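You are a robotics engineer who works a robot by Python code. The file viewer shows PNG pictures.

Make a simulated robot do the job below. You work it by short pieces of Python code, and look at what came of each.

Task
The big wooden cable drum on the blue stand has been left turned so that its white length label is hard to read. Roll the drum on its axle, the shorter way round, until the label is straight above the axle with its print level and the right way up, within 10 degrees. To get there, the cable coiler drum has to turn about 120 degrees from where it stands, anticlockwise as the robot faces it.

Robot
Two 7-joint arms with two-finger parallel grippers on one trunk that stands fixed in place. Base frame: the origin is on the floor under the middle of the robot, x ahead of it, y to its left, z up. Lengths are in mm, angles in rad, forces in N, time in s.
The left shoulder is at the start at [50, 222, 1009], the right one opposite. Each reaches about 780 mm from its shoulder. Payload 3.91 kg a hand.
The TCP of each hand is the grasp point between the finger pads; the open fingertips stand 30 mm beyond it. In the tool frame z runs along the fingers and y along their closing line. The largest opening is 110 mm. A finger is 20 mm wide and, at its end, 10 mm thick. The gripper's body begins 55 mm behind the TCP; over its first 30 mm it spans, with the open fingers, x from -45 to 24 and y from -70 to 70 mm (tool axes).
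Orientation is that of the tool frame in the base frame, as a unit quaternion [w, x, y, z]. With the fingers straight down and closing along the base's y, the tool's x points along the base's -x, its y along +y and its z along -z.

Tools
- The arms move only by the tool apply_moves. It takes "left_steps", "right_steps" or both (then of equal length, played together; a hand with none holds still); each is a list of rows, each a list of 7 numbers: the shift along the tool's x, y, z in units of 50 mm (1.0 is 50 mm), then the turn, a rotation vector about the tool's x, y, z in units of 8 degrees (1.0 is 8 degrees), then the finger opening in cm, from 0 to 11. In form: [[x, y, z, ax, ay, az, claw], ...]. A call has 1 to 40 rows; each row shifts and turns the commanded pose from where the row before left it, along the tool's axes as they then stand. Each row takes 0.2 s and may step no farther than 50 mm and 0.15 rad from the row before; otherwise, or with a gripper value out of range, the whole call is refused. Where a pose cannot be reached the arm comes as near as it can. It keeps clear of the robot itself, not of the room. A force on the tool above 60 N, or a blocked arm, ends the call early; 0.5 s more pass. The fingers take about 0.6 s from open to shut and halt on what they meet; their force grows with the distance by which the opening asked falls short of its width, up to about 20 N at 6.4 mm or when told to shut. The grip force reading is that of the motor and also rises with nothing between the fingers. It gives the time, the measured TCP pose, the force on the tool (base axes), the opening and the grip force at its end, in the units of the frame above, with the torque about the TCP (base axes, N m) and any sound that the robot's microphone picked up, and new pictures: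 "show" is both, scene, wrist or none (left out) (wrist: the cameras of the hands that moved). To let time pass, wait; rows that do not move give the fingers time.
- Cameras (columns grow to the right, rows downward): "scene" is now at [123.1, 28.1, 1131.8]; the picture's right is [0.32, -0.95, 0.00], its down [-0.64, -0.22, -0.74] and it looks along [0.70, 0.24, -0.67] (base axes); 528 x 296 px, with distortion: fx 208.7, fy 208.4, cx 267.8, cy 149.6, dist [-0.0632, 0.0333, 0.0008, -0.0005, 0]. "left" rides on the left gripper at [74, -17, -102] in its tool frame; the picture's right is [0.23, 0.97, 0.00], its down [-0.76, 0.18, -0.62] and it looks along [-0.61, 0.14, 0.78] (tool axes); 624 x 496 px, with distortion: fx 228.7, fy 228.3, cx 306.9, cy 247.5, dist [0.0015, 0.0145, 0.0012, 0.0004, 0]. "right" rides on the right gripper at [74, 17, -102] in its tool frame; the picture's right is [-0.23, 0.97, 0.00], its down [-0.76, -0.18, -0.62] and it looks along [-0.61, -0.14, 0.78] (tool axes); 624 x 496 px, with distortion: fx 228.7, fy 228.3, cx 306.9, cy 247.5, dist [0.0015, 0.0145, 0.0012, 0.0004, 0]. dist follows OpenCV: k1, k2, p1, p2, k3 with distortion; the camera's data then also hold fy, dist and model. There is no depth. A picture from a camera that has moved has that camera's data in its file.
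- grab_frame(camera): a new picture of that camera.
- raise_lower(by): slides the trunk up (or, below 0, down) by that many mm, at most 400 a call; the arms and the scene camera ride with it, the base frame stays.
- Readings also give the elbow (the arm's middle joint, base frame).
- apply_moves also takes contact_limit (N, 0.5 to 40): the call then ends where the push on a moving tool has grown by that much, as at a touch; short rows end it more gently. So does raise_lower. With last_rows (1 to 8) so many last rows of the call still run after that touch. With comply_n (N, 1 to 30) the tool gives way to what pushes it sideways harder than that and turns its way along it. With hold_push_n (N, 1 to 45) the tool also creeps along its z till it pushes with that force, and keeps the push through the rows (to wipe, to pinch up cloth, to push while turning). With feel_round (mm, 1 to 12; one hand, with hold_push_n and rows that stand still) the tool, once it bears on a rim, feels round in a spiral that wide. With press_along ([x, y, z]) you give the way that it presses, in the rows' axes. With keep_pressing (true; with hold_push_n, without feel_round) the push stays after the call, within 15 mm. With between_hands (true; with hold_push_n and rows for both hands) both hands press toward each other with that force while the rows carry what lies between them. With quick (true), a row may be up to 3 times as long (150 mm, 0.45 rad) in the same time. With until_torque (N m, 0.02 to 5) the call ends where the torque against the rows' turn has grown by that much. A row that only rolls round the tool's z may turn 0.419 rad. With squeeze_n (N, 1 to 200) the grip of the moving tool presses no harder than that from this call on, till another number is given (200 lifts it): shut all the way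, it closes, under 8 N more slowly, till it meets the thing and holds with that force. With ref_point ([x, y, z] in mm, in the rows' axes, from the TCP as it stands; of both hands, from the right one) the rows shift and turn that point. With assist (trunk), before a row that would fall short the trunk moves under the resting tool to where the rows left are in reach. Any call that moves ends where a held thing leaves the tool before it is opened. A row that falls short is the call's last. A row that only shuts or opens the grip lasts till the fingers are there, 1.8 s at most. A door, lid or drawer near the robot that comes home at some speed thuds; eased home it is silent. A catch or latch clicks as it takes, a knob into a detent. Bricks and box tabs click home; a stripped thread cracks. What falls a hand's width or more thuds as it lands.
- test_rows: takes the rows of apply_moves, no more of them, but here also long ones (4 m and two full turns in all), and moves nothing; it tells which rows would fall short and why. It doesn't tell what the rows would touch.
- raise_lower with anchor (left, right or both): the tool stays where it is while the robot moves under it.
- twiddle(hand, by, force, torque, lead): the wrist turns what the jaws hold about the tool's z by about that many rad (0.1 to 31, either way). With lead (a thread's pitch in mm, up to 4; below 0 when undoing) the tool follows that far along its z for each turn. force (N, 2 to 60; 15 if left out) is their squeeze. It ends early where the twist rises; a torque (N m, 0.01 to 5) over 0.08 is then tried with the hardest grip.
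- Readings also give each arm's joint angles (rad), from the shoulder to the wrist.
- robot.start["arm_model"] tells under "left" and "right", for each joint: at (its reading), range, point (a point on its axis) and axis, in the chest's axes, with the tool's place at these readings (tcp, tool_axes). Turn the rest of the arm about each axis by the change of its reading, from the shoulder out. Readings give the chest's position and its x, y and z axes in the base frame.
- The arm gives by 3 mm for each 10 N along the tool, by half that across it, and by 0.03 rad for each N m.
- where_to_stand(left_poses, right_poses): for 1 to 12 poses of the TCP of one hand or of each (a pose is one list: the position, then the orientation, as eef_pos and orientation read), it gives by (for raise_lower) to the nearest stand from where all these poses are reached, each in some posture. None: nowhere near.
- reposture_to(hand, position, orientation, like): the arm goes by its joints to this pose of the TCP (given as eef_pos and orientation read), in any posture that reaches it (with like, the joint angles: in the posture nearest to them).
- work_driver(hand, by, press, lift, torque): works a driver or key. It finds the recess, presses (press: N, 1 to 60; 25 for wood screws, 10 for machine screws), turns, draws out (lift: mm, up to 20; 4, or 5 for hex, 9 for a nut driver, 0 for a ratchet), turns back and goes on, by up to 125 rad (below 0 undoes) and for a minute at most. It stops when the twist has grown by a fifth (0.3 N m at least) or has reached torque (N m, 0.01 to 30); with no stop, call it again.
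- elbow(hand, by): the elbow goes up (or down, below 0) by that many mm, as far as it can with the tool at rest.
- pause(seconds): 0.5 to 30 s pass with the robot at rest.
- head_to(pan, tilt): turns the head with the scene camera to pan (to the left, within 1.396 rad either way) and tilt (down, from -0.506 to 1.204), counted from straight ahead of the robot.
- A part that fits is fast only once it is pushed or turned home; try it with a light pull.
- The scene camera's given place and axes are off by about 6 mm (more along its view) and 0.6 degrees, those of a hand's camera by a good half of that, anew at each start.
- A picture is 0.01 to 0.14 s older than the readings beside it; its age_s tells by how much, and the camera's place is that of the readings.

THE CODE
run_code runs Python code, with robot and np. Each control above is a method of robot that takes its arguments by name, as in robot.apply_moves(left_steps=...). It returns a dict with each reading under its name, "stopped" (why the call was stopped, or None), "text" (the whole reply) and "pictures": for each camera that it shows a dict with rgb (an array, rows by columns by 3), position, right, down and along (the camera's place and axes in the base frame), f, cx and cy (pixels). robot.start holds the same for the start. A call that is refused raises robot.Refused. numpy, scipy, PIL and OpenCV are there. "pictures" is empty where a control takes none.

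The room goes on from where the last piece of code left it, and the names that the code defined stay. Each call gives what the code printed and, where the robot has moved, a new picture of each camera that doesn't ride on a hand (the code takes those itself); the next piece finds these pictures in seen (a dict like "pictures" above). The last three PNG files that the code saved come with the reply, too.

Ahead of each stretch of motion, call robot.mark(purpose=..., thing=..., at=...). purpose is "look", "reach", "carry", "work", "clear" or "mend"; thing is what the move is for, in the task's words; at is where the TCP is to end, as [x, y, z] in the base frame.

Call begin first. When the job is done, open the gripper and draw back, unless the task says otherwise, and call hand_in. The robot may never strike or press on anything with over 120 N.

Request:
begin()

```text
The code runs in /workdir/runs/start0.
time_s: 0.0
left_eef_pos: [416.5, 373.6, 1020.4]
left_orientation: [0.0, -0.001, 1.0, 0.001]
left_contact_force: [-0.1, 0.0, 0.1]
left_torque: [-0.01, -0.02, 0.0]
left_finger_gap: 110.0
left_finger_force: 0.1
left_joint angles: [-0.407, 2.222, 0.586, 1.564, 2.162, -1.648, 0.337]
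left_elbow: [139.5, 453.0, 1173.7]
right_eef_pos: [466.6, 1.9, 929.6]
right_orientation: [0.0, 0.001, 1.0, 0.0]
right_contact_force: [0.1, 0.1, 0.3]
right_torque: [-0.01, 0.01, -0.01]
right_finger_gap: 109.8
right_finger_force: 0.0
right_joint angles: [1.689, 0.159, -1.37, 1.333, -1.506, 1.812, -1.946]
right_elbow: [344.0, -249.0, 1048.8]
trunk travel left (down, up): [-251.0, 231.0]
chest position: [0.5, 0.0, 1008.7]
chest axes: [[1.0, 0.0, 0.0], [0.0, 1.0, 0.0], [0.0, 0.0, 1.0]]
head pan, tilt: [0.326, 0.738]
at 0 s; pictures: scene
```

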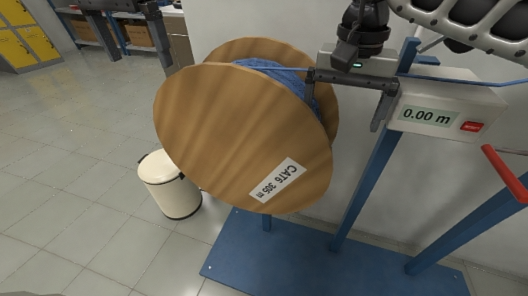

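```python
from PIL import Image
import cv2
print(robot.start.keys())
print(robot.start['arm_model'])
P={}
for c in ['scene','left','right']:
    r=robot.grab_frame(camera=c)
    p=r['pictures'][c]; P[c]=p
    print(c,{k:v for k,v in p.items() if k!='rgb'})
    im=Image.fromarray(p['rgb']); s=3 if c=='scene' else 2
    im.resize((im.width*s,im.height*s),Image.LANCZOS).save(c+'.png')
```

```text
dict_keys(['stopped', 'text', 'time_s', 'left_eef_pos', 'left_orientation', 'left_contact_force', 'left_torque', 'left_finger_gap', 'left_finger_force', 'left_joint angles', 'left_elbow', 'right_eef_pos', 'right_orientation', 'right_contact_force', 'right_torque', 'right_finger_gap', 'right_finger_force', 'right_joint angles', 'right_elbow', 'trunk travel left (down, up)', 'chest position', 'chest axes', 'head pan, tilt', 'pictures', 'arm_model'])
{'left': {'at': [-0.40736, 2.2225, 0.58626, 1.56364, 2.16281, -1.64846, 0.33755], 'range': [[-1.15192, 2.96706], [-0.40143, 2.56563], [-2.56563, 2.56563], [0.03491, 2.51327], [-2.86234, 2.86234], [-2.00713, 2.00713], [-3.00197, 3.00197]], 'point': [[50.0, 157.8, 0.0], [50.0, 222.2, 0.0], [71.5, 293.2, 49.7], [140.3, 452.1, 167.2], [231.7, 437.7, 185.5], [415.9, 373.1, 200.8], [415.9, 373.1, 145.8]], 'axis': [[0.0, -1.0, 0.0], [0.9182, 0.0, -0.3962], [-0.2403, -0.7951, -0.5569], [0.2456, 0.5052, -0.8273], [-0.9408, 0.3298, -0.0779], [-0.3308, -0.9437, -0.0001], [-0.0003, 0.0, 1.0]], 'slides': [False, False, False, False, False, False, False], 'tcp': [416.0, 373.1, 10.8], 'tool_axes': [[-1.0, -0.0003, -0.0003], [-0.0003, 1.0, 0.0], [0.0003, 0.0, -1.0]]}, 'right': {'at': [1.69018, 0.15882, -1.36939, 1.33378, -1.50535, 1.81218, -1.94552], 'range': [[-1.15192, 2.96706], [-0.40143, 2.56563], [-2.56563, 2.56563], [0.03491, 2.51327], [-2.86234,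 2.86234], [-2.00713, 2.00713], [-3.00197, 3.00197]], 'point': [[50.0, -157.8, 0.0], [50.0, -222.2, 0.0], [137.5, -236.4, 10.5], [344.4, -250.0, 39.3], [395.7, -174.3, 62.6], [465.5, 2.6, 109.3], [465.5, 2.5, 54.3]], 'axis': [[0.0, -1.0, 0.0], [0.119, 0.0, -0.9929], [0.9804, -0.1582, 0.1175], [-0.148, -0.1975, 0.9691], [0.3566, 0.9033, 0.2386], [-0.9302, 0.3672, 0.0002], [-0.0003, -0.0003, -1.0]], 'slides': [False, False, False, False, False, False, False], 'tcp': [465.5, 2.5, -80.7], 'tool_axes': [[-1.0, 0.0012, 0.0003], [0.0012, 1.0, -0.0003], [-0.0003, -0.0003, -1.0]]}}
scene {'position': array([ 123.1,   28.1, 1131.8]), 'right': array([ 0.3204, -0.9473,  0.    ]), 'down': array([-0.637 , -0.2155, -0.7401]), 'along': array([ 0.7011,  0.2372, -0.6724]), 'f': 208.7, 'cx': 267.8, 'cy': 149.6, 'fy': 208.4, 'dist': array([-0.0632,  0.0333,  0.0008, -0.0005,  0.    ]), 'model': 'radial', 'age_s': 0.109}
left {'position': array([ 341.5,  356.7, 1120.7]), 'right': array([-2.283e-01,  9.736e-01,  6.000e-04]), 'down': array([0.7608, 0.178 , 0.6241]), 'along': array([ 0.6076,  0.1429, -0.7813]), 'f': 228.7, 'cx': 306.9, 'cy': 247.5, 'fy': 228.3, 'dist': array([0.0015, 0.0145, 0.0012, 0.0004, 0.    ]), 'model': 'radial', 'age_s': 0.094}
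right {'position': array([ 391.5,   18.5, 1030.2]), 'right': array([0.2313, 0.9729, 0.001 ]), 'down': array([ 0.7614, -0.1816,  0.6224]), 'along': array([ 0.6057, -0.1431, -0.7827]), 'f': 228.7, 'cx': 306.9, 'cy': 247.5, 'fy': 228.3, 'dist': array([0.0015, 0.0145, 0.0012, 0.0004, 0.    ]), 'model': 'radial', 'age_s': 0.083}
at 0 s; pictures: scene.png, left.png, right.png
```

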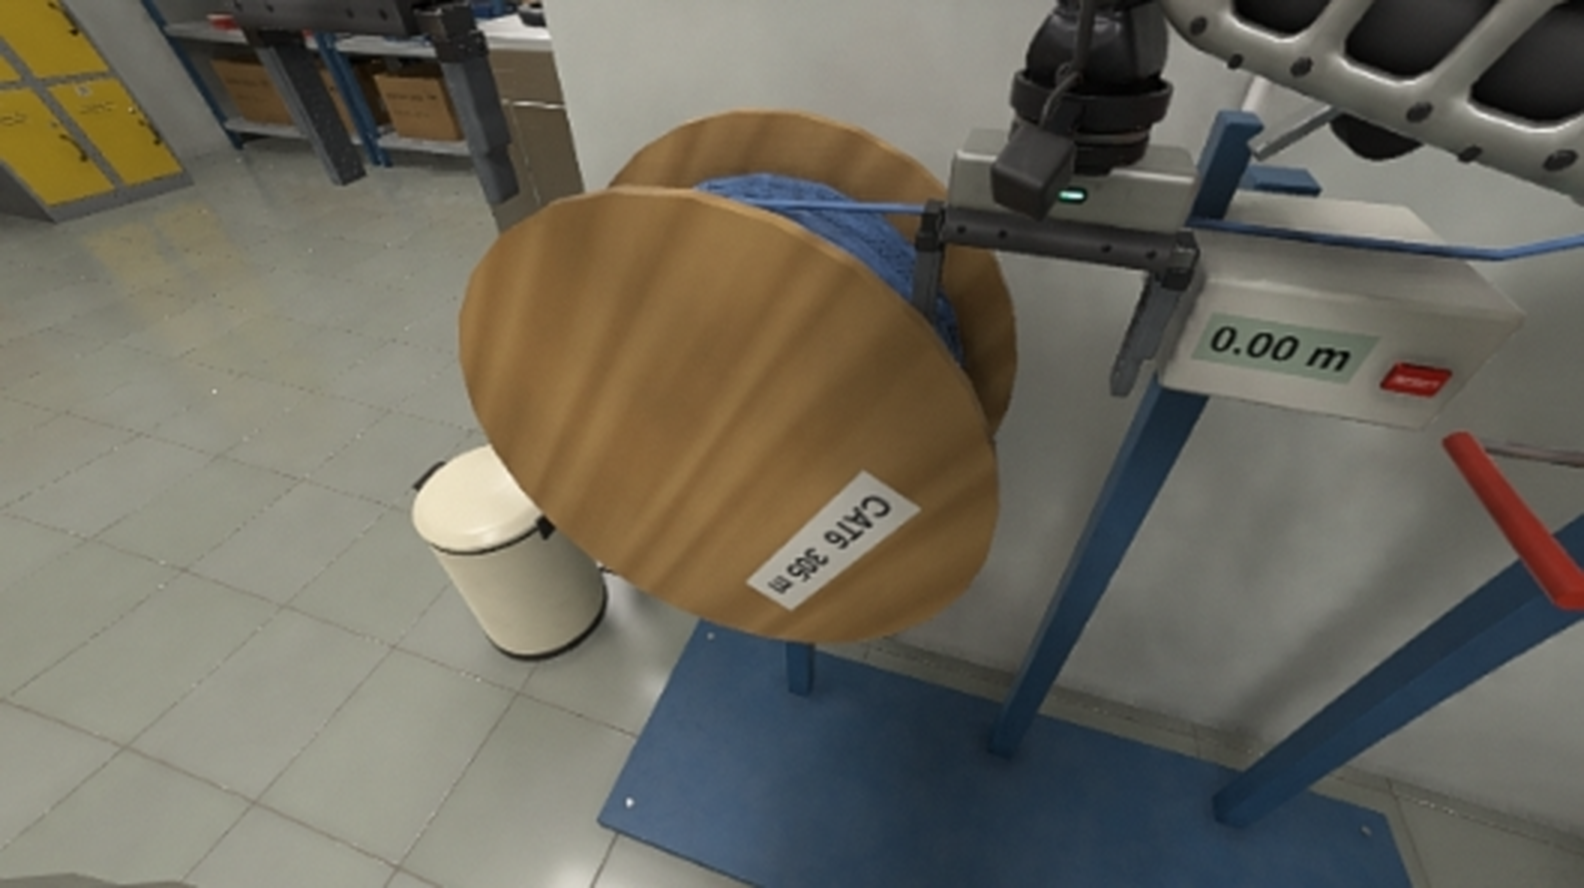

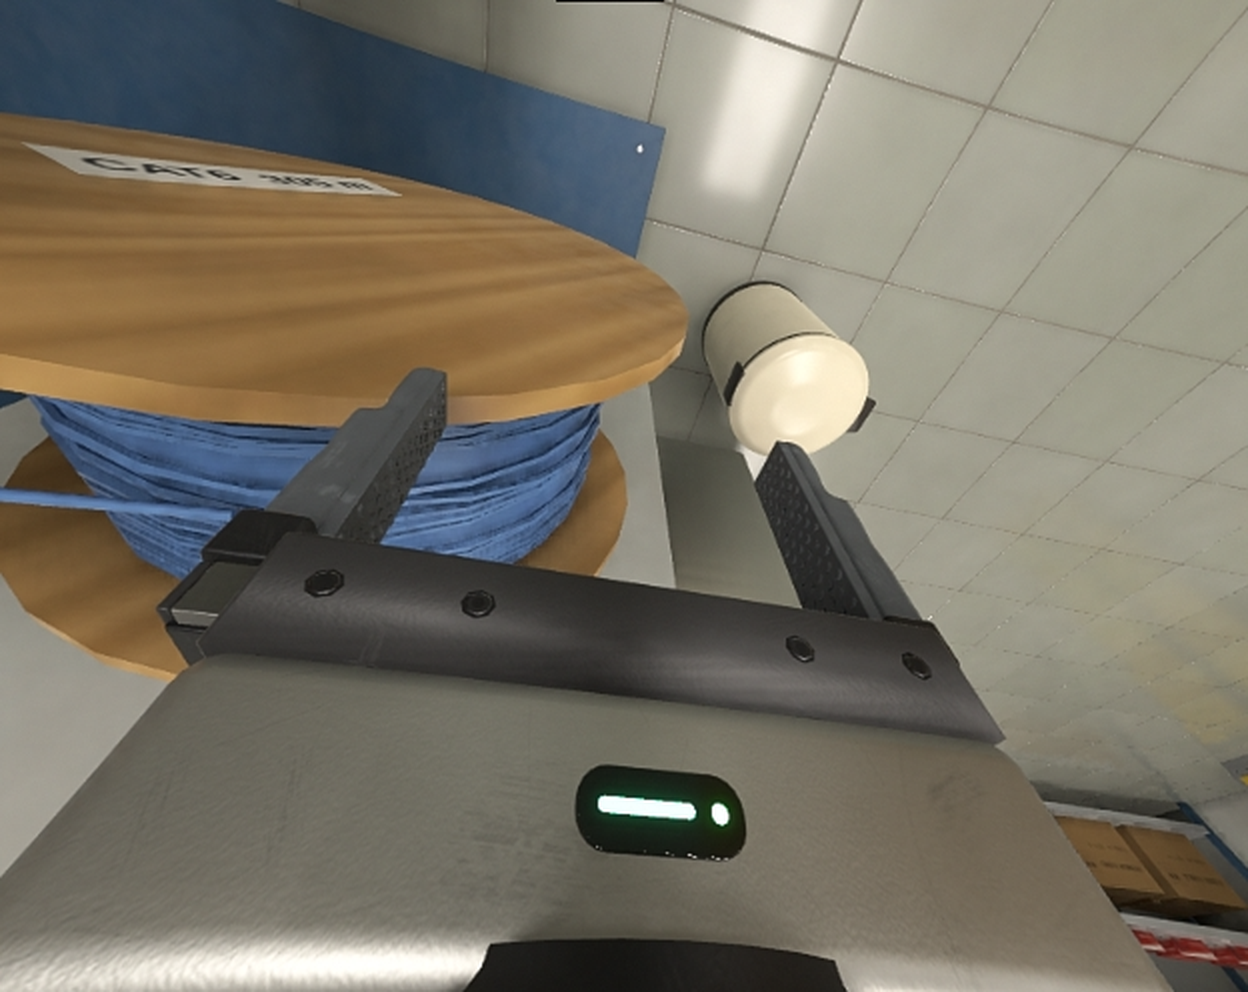

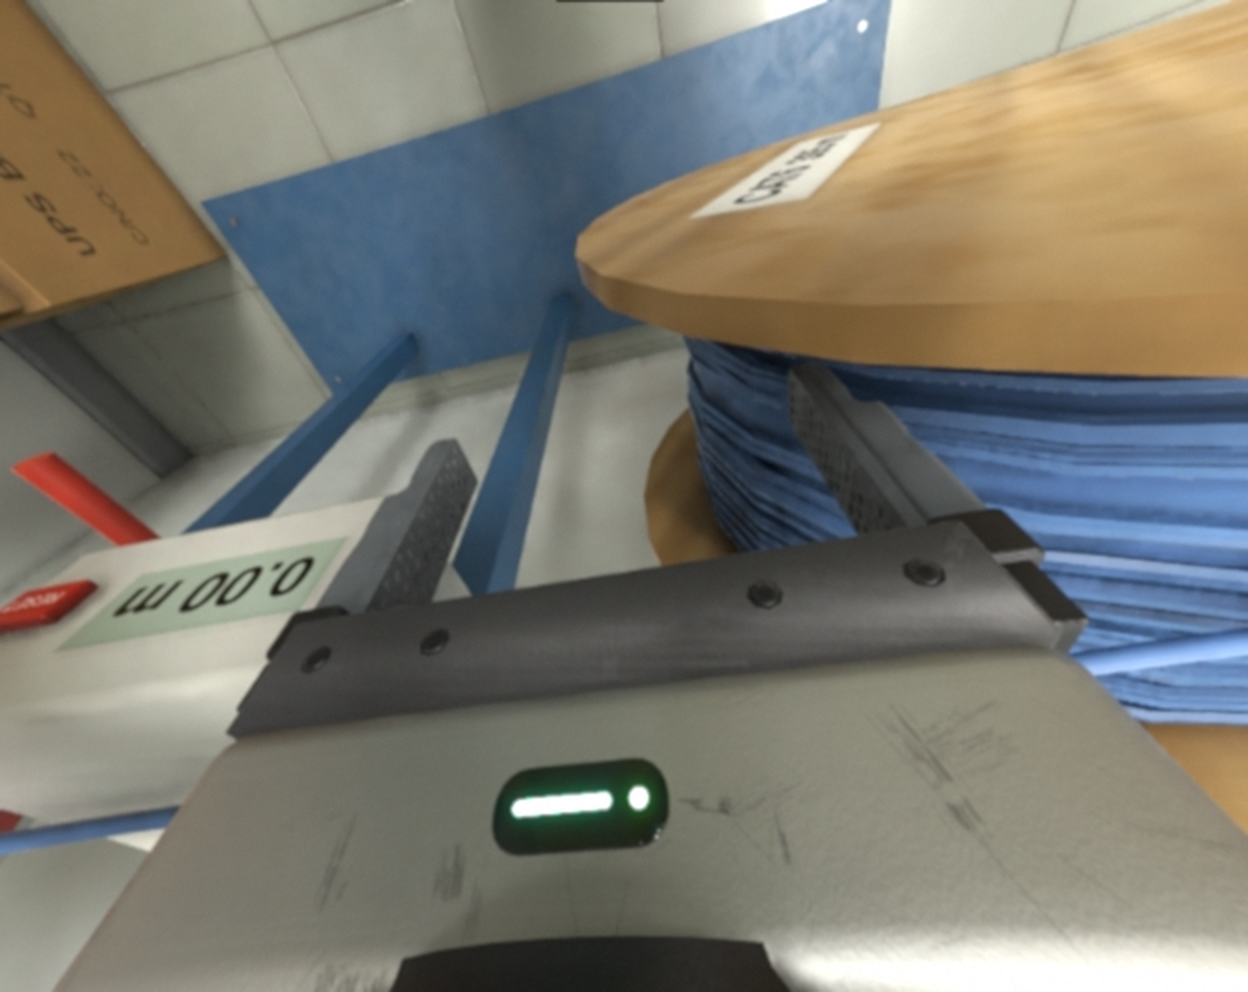

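```python
def K(p): return np.array([[p['f'],0,p['cx']],[0,p['fy'],p['cy']],[0,0,1]])
def Rc(p): return np.array([p['right'],p['down'],p['along']])
def ray(p,uv):
    n=cv2.undistortPoints(np.array(uv,float).reshape(-1,1,2),K(p),np.array(p['dist'])).reshape(-1,2)
    d=np.c_[n,np.ones(len(n))]@Rc(p); return d/np.linalg.norm(d,axis=1)[:,None]
def proj(p,X):
    X=(np.array(X,float).reshape(-1,3)-p['position'])@Rc(p).T
    return cv2.projectPoints(X,np.zeros(3),np.zeros(3),K(p),np.array(p['dist']))[0].reshape(-1,2)
def tri(obs):
    A=np.zeros((3,3));b=np.zeros(3)
    for p,uv in obs:
        d=ray(p,uv)[0];M=np.eye(3)-np.outer(d,d);A+=M;b+=M@p['position']
    X=np.linalg.solve(A,b);return X,[np.round(proj(p,X)[0]-uv,1) for p,uv in obs]
def u(x,y,s): return np.array([(x+.5)/s-.5,(y+.5)/s-.5])
S,L,R=P['scene'],P['left'],P['right']
for n,a,b,c in [('TL',(920,509),(22,142),(691,218)),('BL',(864,470),(83,174),(808,198)),('BR',(747,581),(402,195),(880,124)),('TR',(792,610),(360,178),(797,141)),('bolt',(630,802),(640,148),(862,26))]:
    print(n,*tri([(S,u(*a,3)),(L,u(*b,2)),(R,u(*c,2))]))
def crop(p,box,s,name):
    im=Image.fromarray(p['rgb']).crop(box); im.resize((im.width*s,im.height*s),Image.BICUBIC).save(name)
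crop(S,(140,20,360,230),6,'a.png');crop(L,(0,40,360,350),4,'b.png');crop(R,(270,0,624,300),4,'c.png')
```

```text
TL [429.40562438  46.60247808 799.72332481] [array([-0.6,  2.2]), array([-4.8,  1.3]), array([2.9, 1.6])]
BL [430.0548235   88.95572567 823.14738207] [array([-0.5,  2.7]), array([-4.7,  1.8]), array([4.5, 1.9])]
BR [429.24032317 187.50926419 652.04443627] [array([-0. ,  1.7]), array([-1.4,  1.9]), array([ 3.3, -0.5])]
TR [428.18920893 143.75610857 628.04391134] [array([-0.1,  1.6]), array([-1.5,  1. ]), array([2.6, 0.7])]
bolt [362.49276859 408.25254412  42.19501487] [array([-0.5,  0.7]), array([-0.9,  1.8]), array([ 0.6, -1.4])]
at 0 s; pictures: a.png, b.png, c.png
```

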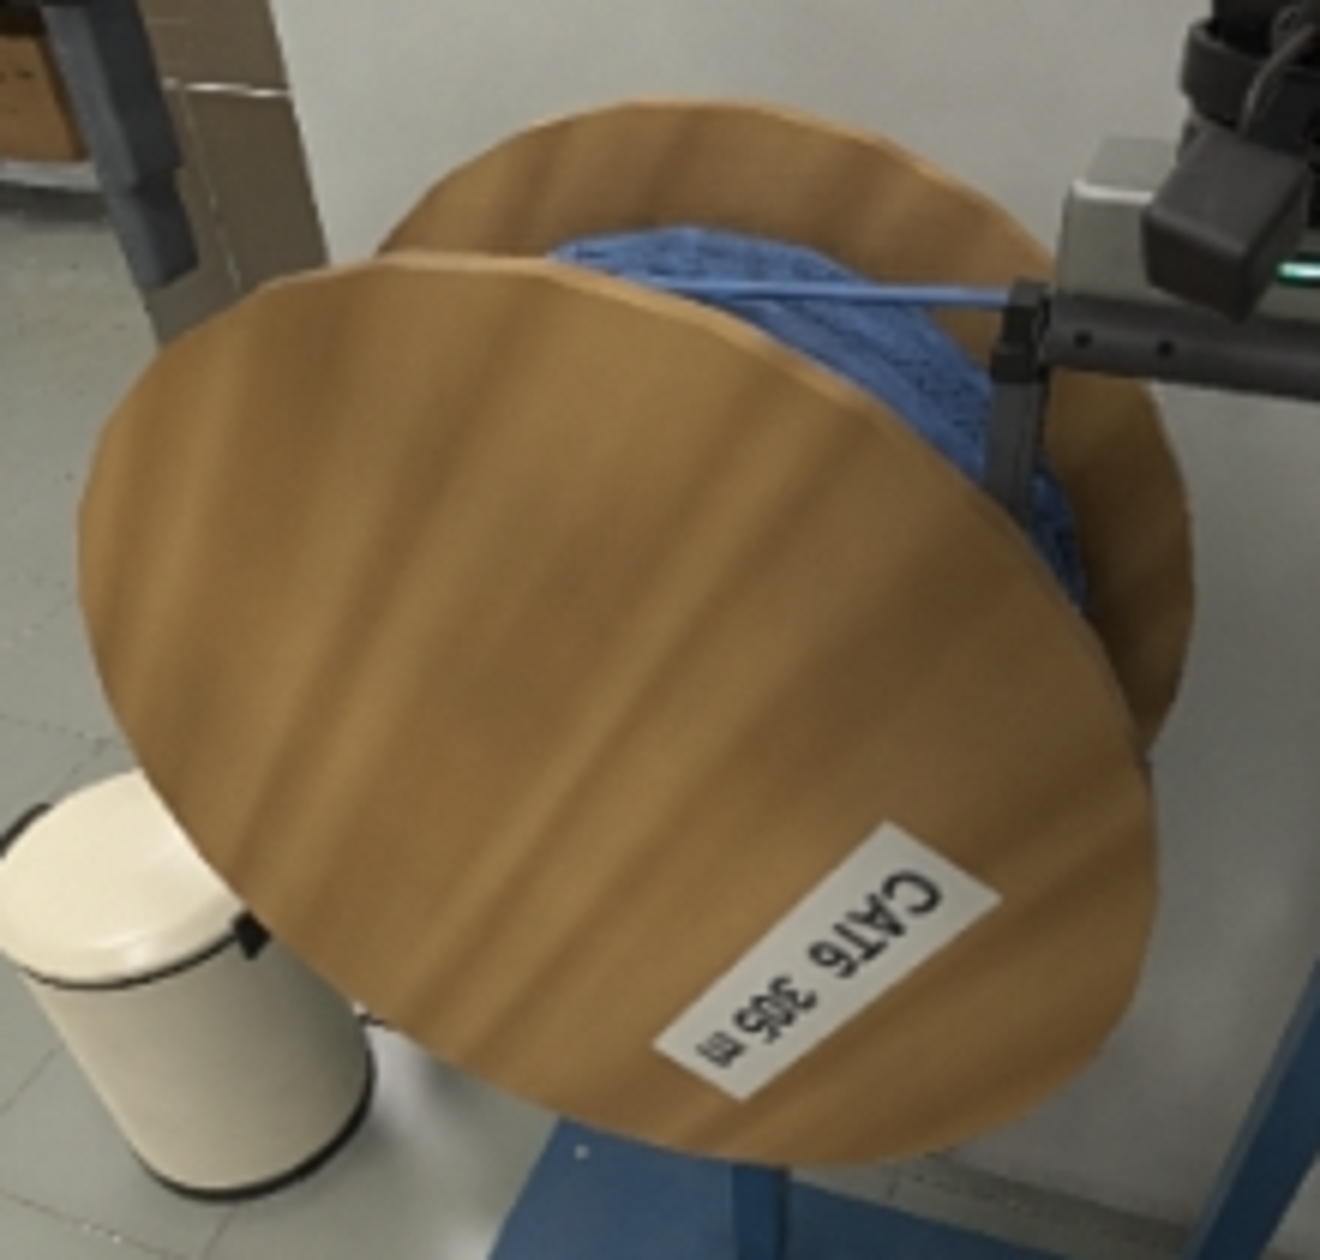

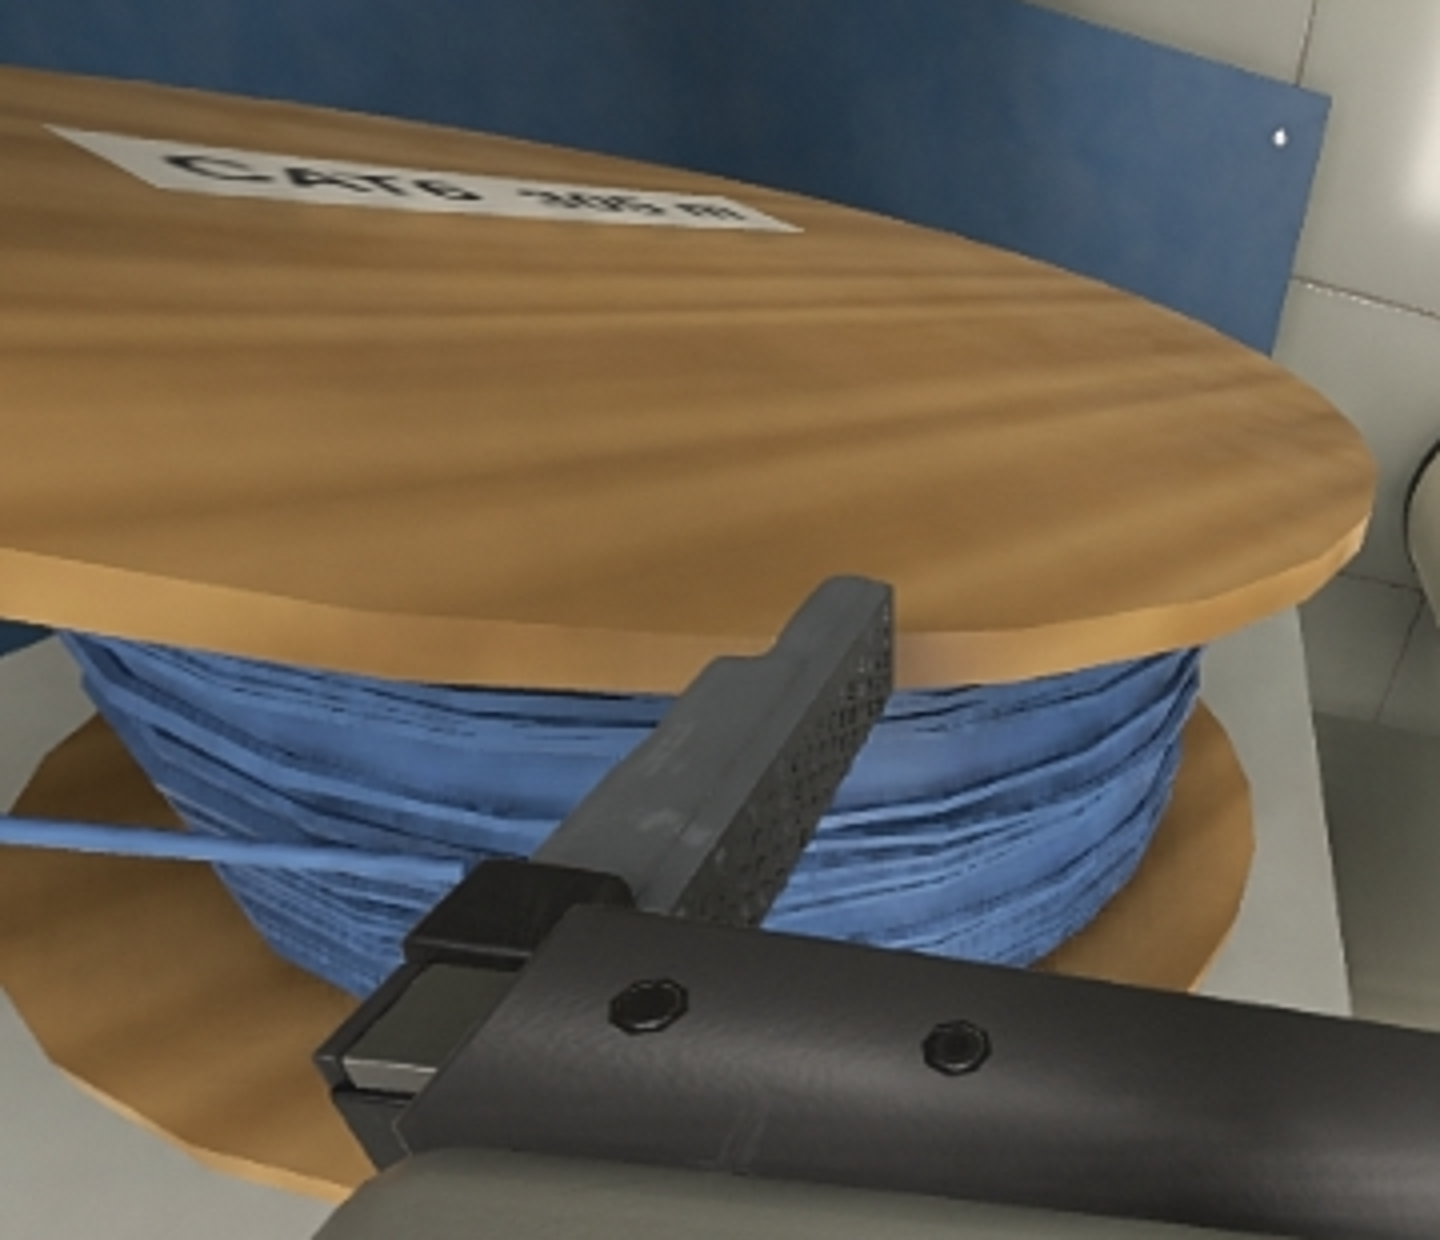

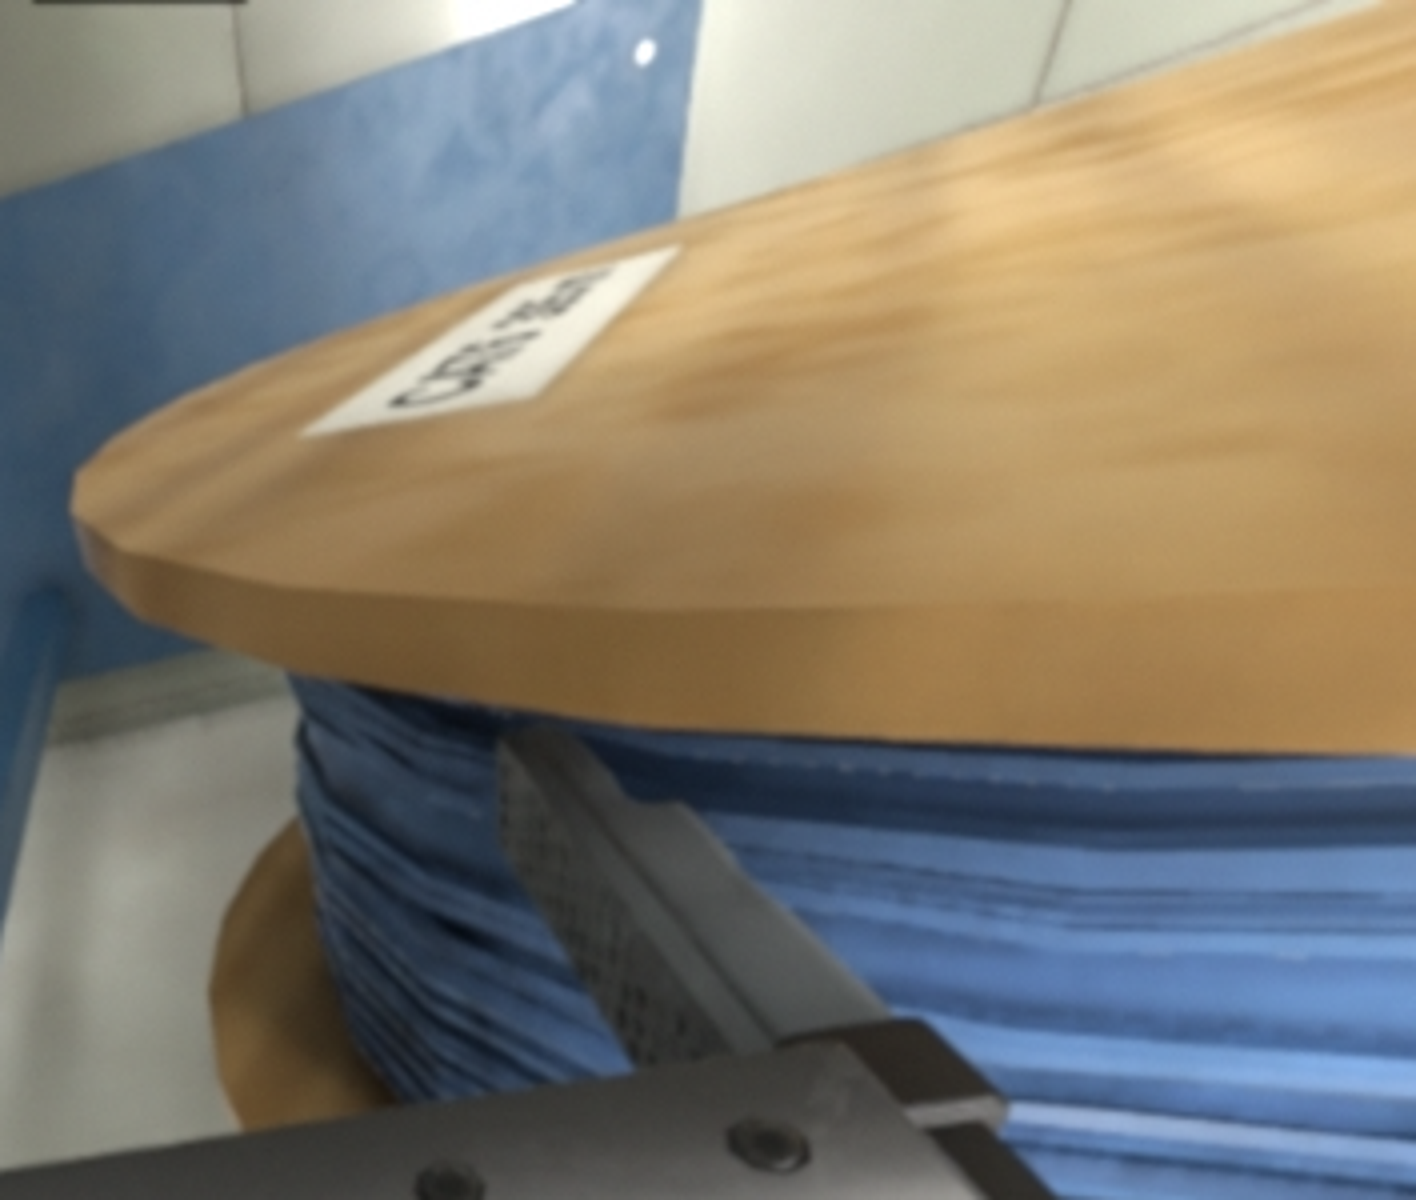

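```python
from scipy.optimize import least_squares
from scipy.spatial.transform import Rotation as Ro
def cs(pts): return np.array([u(x,y,6)+[140,20] for x,y in pts])
def cl(pts): return np.array([u(x,y,4)+[0,40] for x,y in pts])
def cr(pts): return np.array([u(x,y,4)+[270,0] for x,y in pts])
front={'scene':cs([(78,540),(100,435),(160,352),(265,290),(390,263),(550,277),(715,332),(870,425),(1095,640),(1148,770),(1158,890),(1140,985),(1098,1058),(1030,1112),(940,1150),(840,1165),(740,1162),(560,1118),(400,1030),(250,910),(145,770),(95,660)]),
'left':cl([(0,64),(200,87),(400,118),(600,155),(800,194),(1000,250),(1150,298),(1270,357),(1350,420),(1377,475),(1367,515),(1320,555),(1225,595),(1080,622),(920,633),(700,634),(400,612),(200,580),(0,547)]),
'right':cr([(1380,5),(1040,103),(680,217),(400,313),(200,390),(80,470),(73,510),(125,550),(280,587),(620,608),(1000,603),(1400,587)])}
back={'left':cl([(0,615),(200,650),(400,682),(650,694),(920,688),(1150,648),(1300,602),(1360,550)]),
'right':cr([(140,615),(300,670),(600,720),(1000,745),(1400,755)]),'scene':cs([(390,250),(555,260),(720,312),(875,400)])}
lab={'scene':cs([(1002,898),(888,820),(652,1045),(742,1102)]),'left':cl([(42,124),(162,187),(805,232),(742,199)]),'right':cr([(298,436),(535,398),(684,246),(522,283)])}
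bolt={'scene':cs([(582,1152)]),'left':cl([(1280,137)]),'right':cr([(645,52)])}
rear={'scene':cs([(385,245),(435,185),(530,125),(640,105),(760,110),(880,150),(990,210),(1150,390),(1187,490),(1195,590),(1180,680)]),'left':cl([(90,720),(45,760),(0,990),(50,1055),(210,1150),(1250,780),(1253,850),(1230,930)]),'right':cr([(290,825),(225,915),(210,1000),(225,1100)])}
def adj(p,d):
    q=dict(p);q['position']=p['position']+d[:3];M=Ro.from_rotvec(d[3:]).as_matrix()
    for k in['right','down','along']:q[k]=M@p[k]
    return q
def axes(yaw):
    return np.array([np.cos(yaw),np.sin(yaw),0]),np.array([-np.sin(yaw),np.cos(yaw),0]),np.array([0,0,1.])
th=np.linspace(0,2*np.pi,721)
def circ(C,yaw,r,dx):
    a,l,z=axes(yaw);return C+a*dx+r*(np.outer(np.sin(th),l)+np.outer(np.cos(th),z))
def dist(curve,pts):
    A=curve[:-1];D=curve[1:]-A;o=[]
    for q in pts:
        t=np.clip(((q-A)*D).sum(1)/(D*D).sum(1),0,1);e=q-A-t[:,None]*D;n=np.linalg.norm(e,axis=1);i=n.argmin()
        o.append(n[i]*np.sign(D[i,0]*e[i,1]-D[i,1]*e[i,0]))
    return o
def labpts(C,yaw,ang,rl,w,h):
    a,l,z=axes(yaw);up=np.sin(ang)*l+np.cos(ang)*z;lf=np.cos(ang)*l-np.sin(ang)*z
    return np.array([C-a*.5+up*(rl+s*h/2)+lf*t*w/2 for s,t in[(1,1),(-1,1),(-1,-1),(1,-1)]])
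def res(x):
    C=x[:3];yaw,r,t,ang,rl,w,h,dr=x[3:11];o=[]
    for i,c in enumerate(['scene','left','right']):
        d=x[14+6*i:20+6*i];p=adj(P[c],d);k=1 if i==0 else .55
        o+=list(d[:3]/(4*k))+list(d[3:]/(.007*k))
        o+=dist(proj(p,circ(C,yaw,r,0)),front[c])+dist(proj(p,circ(C,yaw,r,t)),back[c])+dist(proj(p,circ(C,yaw,r,dr)),rear[c])
        o+=list((proj(p,labpts(C,yaw,ang,rl,w,h))-lab[c]).ravel()/.6)+list((proj(p,x[11:14])-bolt[c]).ravel()/.5)
    return np.array(o)
x0=np.r_[429,220,780,0,220,12,-2.09,120,195,48,200,362,408,20,np.zeros(18)]
f=least_squares(res,x0,x_scale='jac');x=f.x
np.set_printoptions(suppress=True,precision=3,linewidth=150)
print(x[:14],np.degrees(x[[3,6]]),x[14:].reshape(3,6),np.std(f.fun))
print(np.sqrt(np.diag(np.linalg.inv(f.jac.T@f.jac)))[:14])
PA={c:adj(P[c],x[14+6*i:20+6*i]) for i,c in enumerate(['scene','left','right'])}
C=x[:3];yaw=x[3];a,l,z=axes(yaw)
# coil silhouettes: distance of ray from axle
for c,pts in [('left',cl([(80,680),(160,795),(270,945),(1200,690),(1170,810),(1120,900)])),('right',cr([(290,680),(298,780),(315,900),(360,1040)])),('scene',cs([(690,228),(810,245),(1080,560)]))]:
    for d in ray(PA[c],pts):
        n=np.cross(d,a);n/=np.linalg.norm(n);print(c,round(abs((PA[c]['position']-C)@n),1),end='; ')
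# free cable
def plane(p,uv):
    d=ray(p,uv);n=np.cross(d[0],d[1]);return n/np.linalg.norm(n)
n1=plane(PA['scene'],cs([(700,290),(1000,298)]))
for c,pts in [('left',cl([(0,828),(460,868)])),('right',[u(1090,663,2),u(1245,640,2),u(0,843,2),u(170,818,2)])]:
    for d in ray(PA[c],pts):
        o=PA[c]['position'];print(c,o+d*((PA['scene']['position']-o)@n1)/(d@n1))
```

```text
[422.317 209.46  791.104   0.002 211.28   11.504  -2.11  105.027 195.854  47.503 168.277 383.076 343.571 315.066] [   0.105 -120.888] [[ 35.593 -13.484  15.916   0.028   0.102   0.031]
 [ -4.042   6.277  -5.932  -0.04   -0.018  -0.014]
 [ -6.725  -2.198   1.117   0.037  -0.009  -0.002]] 6.1557291342474105
[1.671 1.705 3.129 0.003 1.771 0.27  0.004 0.932 1.753 0.671 1.663 1.844 3.315 9.021]
left 168.6; left 168.9; left 167.8; left 169.0; left 167.8; left 153.8; right 166.8; right 168.7; right 169.1; right 160.3; scene 117.9; scene 63.0; scene 147.5; left [527.71  117.289 960.933]
left [522.144 206.708 955.845]
right [476.613  81.888 988.637]
right [466.737  94.943 992.263]
right [ 326.054  118.134 1058.055]
right [ 269.194  165.347 1081.358]
at 0 s; pictures: none, as the robot has not moved
```

```python
bolt['scene']=np.array([u(630,802,3)])
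f=least_squares(res,x0,x_scale='jac',loss='soft_l1');x=f.x
print(x[:14],np.degrees(x[[3,6]]),x[14:].reshape(3,6),np.std(f.fun))
print(np.round(f.fun,1))
print(np.sqrt(np.diag(np.linalg.inv(f.jac.T@f.jac)))[:14])
PA={c:adj(P[c],x[14+6*i:20+6*i]) for i,c in enumerate(['scene','left','right'])}
C=x[:3];yaw=x[3];a,l,z=axes(yaw)
for c,pts in [('left',cl([(80,680),(160,795),(270,945),(1200,690),(1170,810),(1120,900)])),('right',cr([(290,680),(298,780),(315,900),(360,1040)]))]:
    for d in ray(PA[c],pts):
        n=np.cross(d,a);n/=np.linalg.norm(n);print(c,round(abs((PA[c]['position']-C)@n),1),end='; ')
n1=plane(PA['scene'],cs([(700,290),(1000,298)]))
for c,pts in [('left',cl([(0,828),(460,868)])),('right',[u(1090,663,2),u(1245,640,2),u(0,843,2),u(170,818,2)])]:
    for d in ray(PA[c],pts):
        o=PA[c]['position'];print(c,o+d*((PA['scene']['position']-o)@n1)/(d@n1))
for c in PA:
    s=3 if c=='scene' else 2
    im=cv2.resize(P[c]['rgb'],None,fx=s,fy=s,interpolation=cv2.INTER_CUBIC)
    for dx in (0,x[5],x[10]):
        for q in proj(PA[c],circ(C,yaw,x[4],dx))[::4]:
            if abs(q).max()<2000: cv2.circle(im,tuple(int(v) for v in (q+.5)*s),1,(255,0,0),-1)
    Image.fromarray(im).save(c+'.png')
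```

```text
[429.567 210.908 774.393   0.    220.598  11.973  -2.095 109.965 201.797  49.289 180.001 363.674 409.843  29.401] [   0.01  -120.025] [[  0.588  -0.704 -10.909   0.003   0.005  -0.006]
 [ -1.038  -0.032   1.526  -0.001  -0.006  -0.003]
 [  0.813   0.243  -0.118  -0.002   0.      0.003]] 0.7519834627080386
[ 0.1 -0.2 -2.7  0.4  0.7 -0.9  0.1  0.3  0.1 -0.1  0.3  0.1 -0.1 -0.6  2.   1.1 -0.1 -0.   0.2 -0.2 -0.2 -0.2  0.   0.5 -0.4  0.  -0.2  0.1  0.4
 -0.  -0.3 -0.4 -0.2  0.2  0.6 -0.2 -0.1 -0.6  0.   0.5  0.3 -0.4 -0.7  0.2 -0.2  0.3  0.2 -0.   0.  -0.3 -0.5 -0.2 -0.1 -0.5 -0.   0.7 -0.1 -1.6
 -0.7 -0.2  0.4  0.1 -0.5  0.2 -0.4  0.6  0.3 -0.1 -0.5 -0.4 -0.4  0.4  0.3 -0.2 -0.   0.2 -0.9  0.2  0.3 -0.1  1.4  0.2 -0.1 -2.  -0.   0.5 -0.3
  0.3  0.  -0.1 -0.2  0.7 -0.4 -0.1  0.7  0.4 -1.2 -0.2  1.4 -0.2 -5.7 -0.4 -0.   0.4  0.4  0.1 -0.1 -0.5  0.   0.8 -0.8  1.9  0.8 -0.6 -0.   0.2
  0.   0.2  0.5 -0.2 -1.   0.5 -0.4 -0.6  0.  -0.5  0.7 -0.5  0.2 -0.3  0.4  0.1  0.5 -0.  -0.8  0.1 -0.5 -0.1  1.  -0.3 -0.3]
[ 1.893  1.787  3.563  0.004  1.942  0.322  0.004  1.049  2.02   0.763  1.898  2.348  4.918 15.757]
left 176.8; left 176.5; left 174.2; left 177.8; left 177.4; left 163.6; right 174.3; right 176.1; right 176.2; right 166.8; left [525.501 126.947 961.965]
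left [526.085 207.976 954.165]
right [518.239 107.563 966.483]
right [520.089 140.532 962.709]
right [ 437.858  -60.42  1012.132]
right [ 452.722  -59.641 1006.525]
at 0 s; pictures: scene.png, left.png, right.png
```

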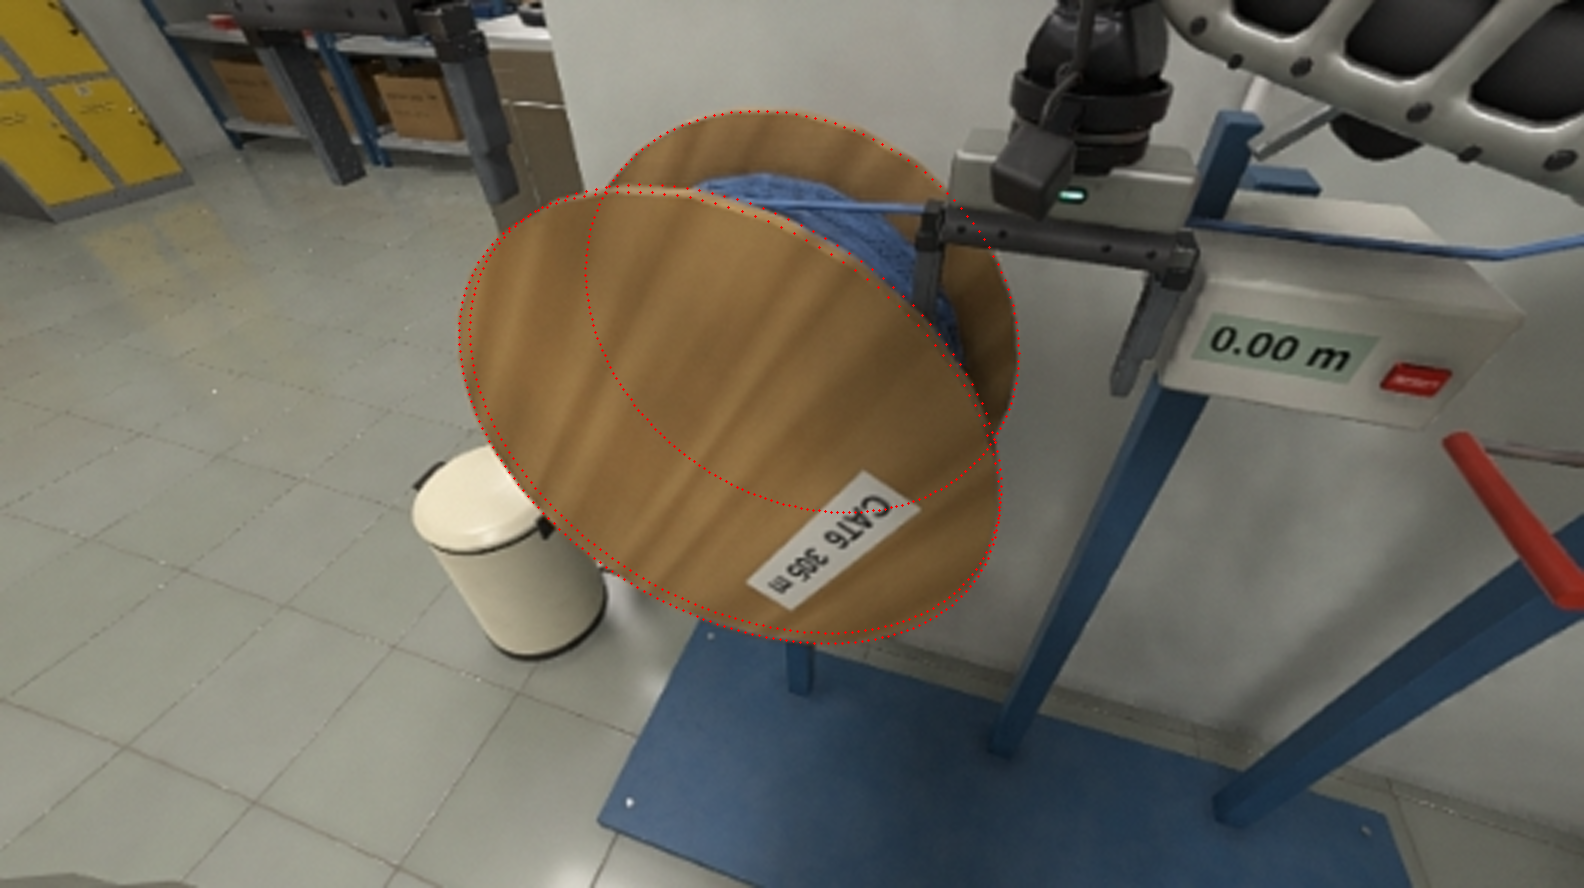

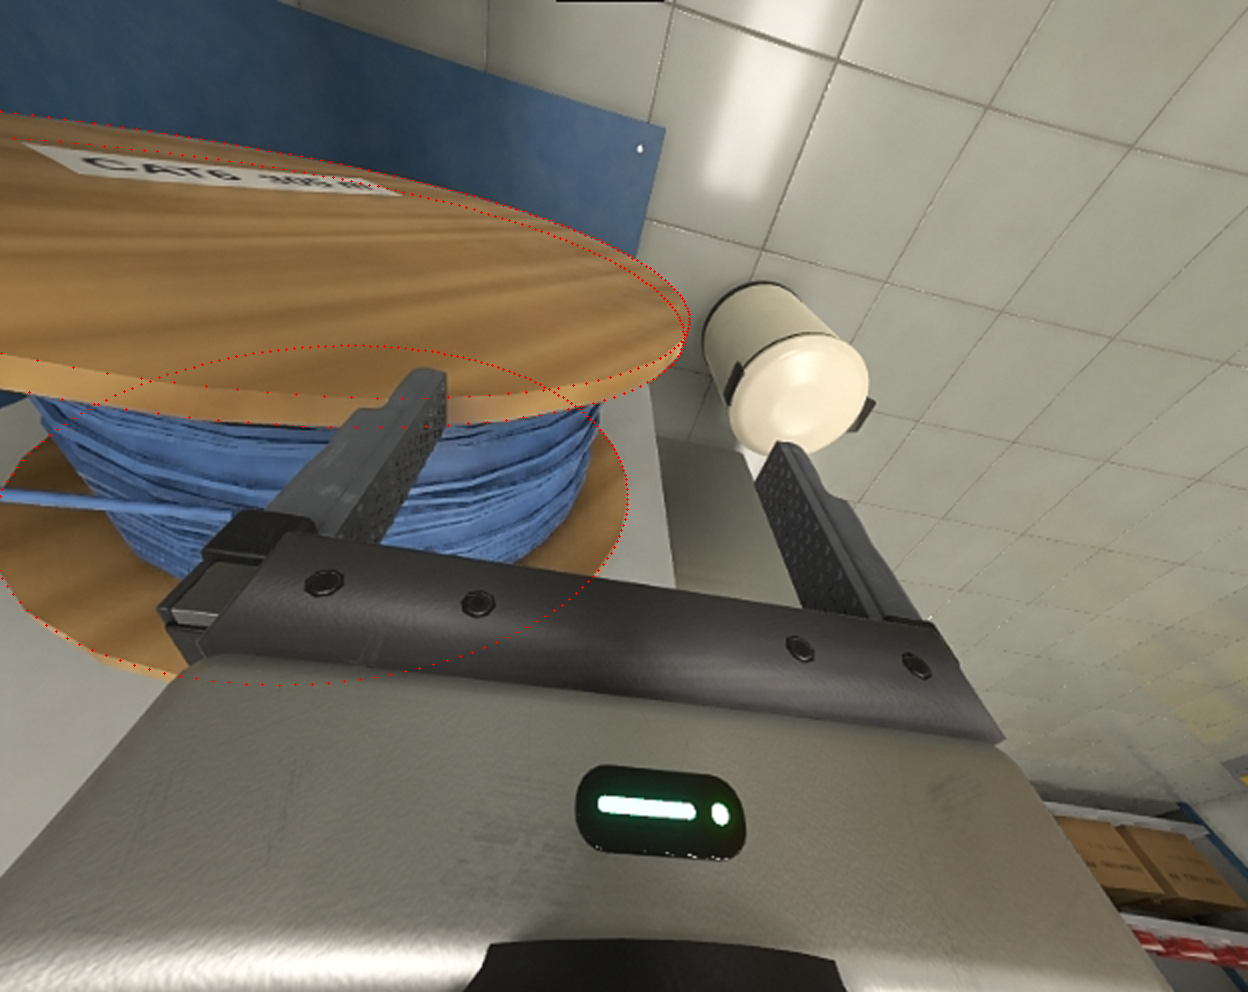

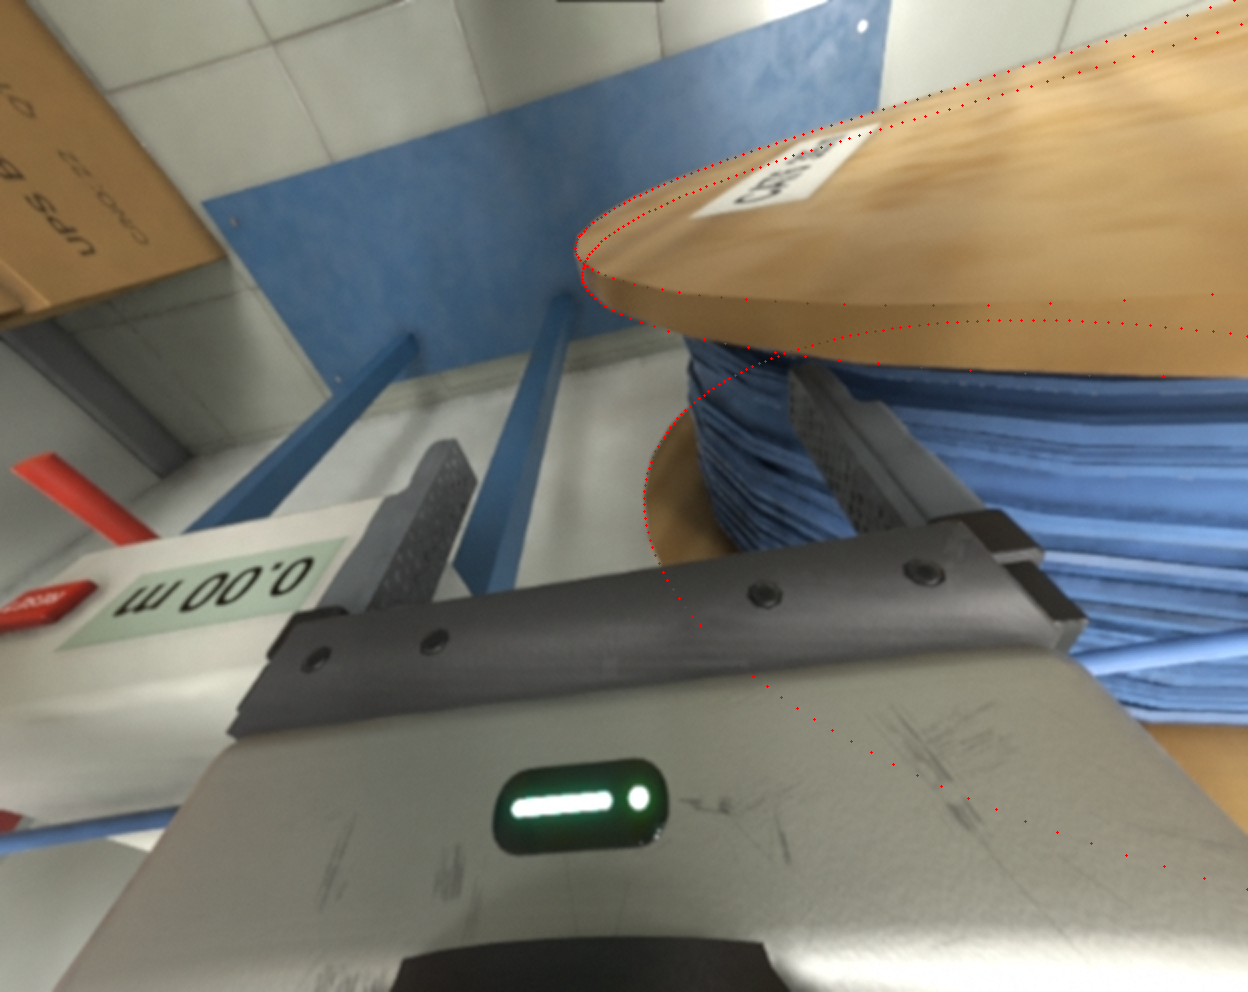

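```python
for n,s_,r_ in [('dispBL',(1191,358),(347,537)),('dispTR',(1378,338),(58,650)),('dispBR',(1352,385),(128,578)),('boxBR',(1425,428),(78,555)),('crank tip',(1458,440),(35,462)),('post',(1003,752),(563,297))]:
    print(n,*tri([(PA['scene'],u(*s_,3)),(PA['right'],u(*r_,2))]))
CM=np.array([C[0]+6,C[1],C[2]])
def q2R(q): return Ro.from_quat([q[1],q[2],q[3],q[0]])
def R2q(r): q=r.as_quat(); return [q[3],q[0],q[1],q[2]]
R0=Ro.from_matrix(np.array([[0,1,0],[1,0,0],[0,0,-1.]]).T)
def rim(deg,r=216,tilt=0):
    t=np.radians(deg)
    return CM+r*np.array([0,np.sin(t),np.cos(t)]),Ro.from_rotvec([-np.radians(deg+tilt),0,0])*R0
def rows(poses,claws):
    o=[]
    for (p0,r0),(p1,r1),c in zip(poses[:-1],poses[1:],np.broadcast_to(claws,len(poses)-1)):
        o.append([float(v) for v in [*(r0.inv().apply(p1-p0)/50),*(np.degrees((r0.inv()*r1).as_rotvec())/8),c]])
    return o
st=robot.start
Lp=(np.array(st['left_eef_pos']),q2R(st['left_orientation']));Rp=(np.array(st['right_eef_pos']),q2R(st['right_orientation']))
from scipy.interpolate import PchipInterpolator as PI
def approach(t0,tilt,N=18):
    d=Lp[0]-CM;a0=np.degrees(np.arctan2(d[1],d[2]));r0=np.hypot(d[1],d[2]);o=[Lp]
    for s in np.linspace(0,1,N+1)[1:]:
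        e=float(PI([0,.12,.85,1],[0,.08,.93,1])(s))
        ang=a0+(t0-a0)*e;r=float(PI([0,.7,1],[r0,295,275])(s))
        p,_=rim(ang,r);p[0]=Lp[0][0]+(CM[0]-Lp[0][0])*e
        o.append((p,Ro.from_rotvec([-np.radians(t0+tilt)*e,0,0])*Lp[1]*Ro.from_rotvec((Lp[1].inv()*R0).as_rotvec()*e)))
    return o
def raway(goal,N=18,M=11):
    o=[Rp]
    for i in range(1,N+1):
        s=min(1,i/M);e=s*s*(3-2*s)
        c=Rp[0]+[-110,-30,30]
        o.append(((1-e)**2*Rp[0]+2*e*(1-e)*c+e*e*np.array(goal),Rp[1]))
    return o
G=[340,-270,980]
for t0,tilt in [(-45,0),(-40,0),(-35,0),(-20,-30),(-50,30)]:
    ap=approach(t0,tilt);full=ap+[rim(t0,216,tilt)]+[rim(t0+d,216,tilt) for d in np.arange(7.5,120.1,7.5)]+[rim(t0+120,275,tilt)]
    rr=raway(G,len(full)-1)
    print(t0,tilt,len(full)-1,robot.test_rows(left_steps=rows(full,5),right_steps=rows(rr,11))['text'])
```

```text
dispBL [473.201 -89.728 921.579] [array([ 0.1, -0.1]), array([ 0.1, -0.1])]
dispTR [ 473.889 -168.607  949.983] [array([-0.2,  0.3]), array([-0.8,  0.8])]
dispBR [ 472.515 -171.458  922.275] [array([ 0.2, -0.2]), array([ 0.4, -0.4])]
boxBR [ 473.655 -216.631  901.33 ] [array([-0.5,  0.4]), array([-1. ,  0.9])]
crank tip [ 438.643 -202.888  907.341] [array([-10.3,   5.7]), array([-25. ,  14.7])]
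post [ 625.123 -148.841   45.534] [array([-0.9, -0.2]), array([-1. ,  0.3])]
-45 0 36 left hand would fall short: row 8, 9, 10, 11, 12, 13, 14, 15, 16, 17, 18, 19, 20, 21, 22, 23, 34, 35, 36 (row 8: joint 2, 6 at its end (1 is at the shoulder); short by 20.0 mm and 0.087 rad; no clear posture reaches the last pose from here; it does with the tool turned by [0.367, -0.087, 0.367] rad about the base axes; with assist the robot looks for a place from which the rows are in reach)
-40 0 36 left hand would fall short: row 8, 9, 10, 11, 12, 13, 14, 15, 16, 17, 18, 19, 20, 21, 22, 33, 34, 35, 36 (row 8: joint 2, 6 at its end (1 is at the shoulder); short by 6.0 mm and 0.017 rad; no clear posture reaches the last pose from here; it does with the tool turned by [0.367, -0.07, 0.367] rad about the base axes; with assist the robot looks for a place from which the rows are in reach)
-35 0 36 left hand would fall short: row 9, 10, 11, 12, 13, 14, 15, 16, 17, 18, 19, 20, 21, 22, 32, 33, 34, 35, 36 (row 9: joint 2, 6 at its end (1 is at the shoulder); short by 19.0 mm and 0.087 rad; no clear posture reaches the last pose from here; it does with the tool turned by [0.367, -0.035, 0.367] rad about the base axes; with assist the robot looks for a place from which the rows are in reach)
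-20 -30 36 left hand would fall short: row 9, 10, 11, 12, 13, 14, 15, 16, 17, 18, 19, 20, 21, 33, 34, 35, 36 (row 9: joint 2, 6 at its end (1 is at the shoulder); short by 10.0 mm and 0.07 rad; no clear posture reaches the last pose from here; it does with the tool turned by [0.367, -0.122, 0.349] rad about the base axes; with assist the robot looks for a place from which the rows are in reach)
-50 30 36 left hand would fall short: row 9, 10, 11, 12, 13, 14, 15, 16, 17, 18, 19, 20, 21, 22, 31, 32, 33, 34, 35, 36 (row 9: joint 2, 6 at its end (1 is at the shoulder); short by 31.0 mm and 0.122 rad; no clear posture reaches the last pose from here; it does with the tool turned by [0.367, 0.07, 0.367] rad about the base axes; with assist the robot looks for a place from which the rows are in reach)
at 0 s; pictures: scene
```

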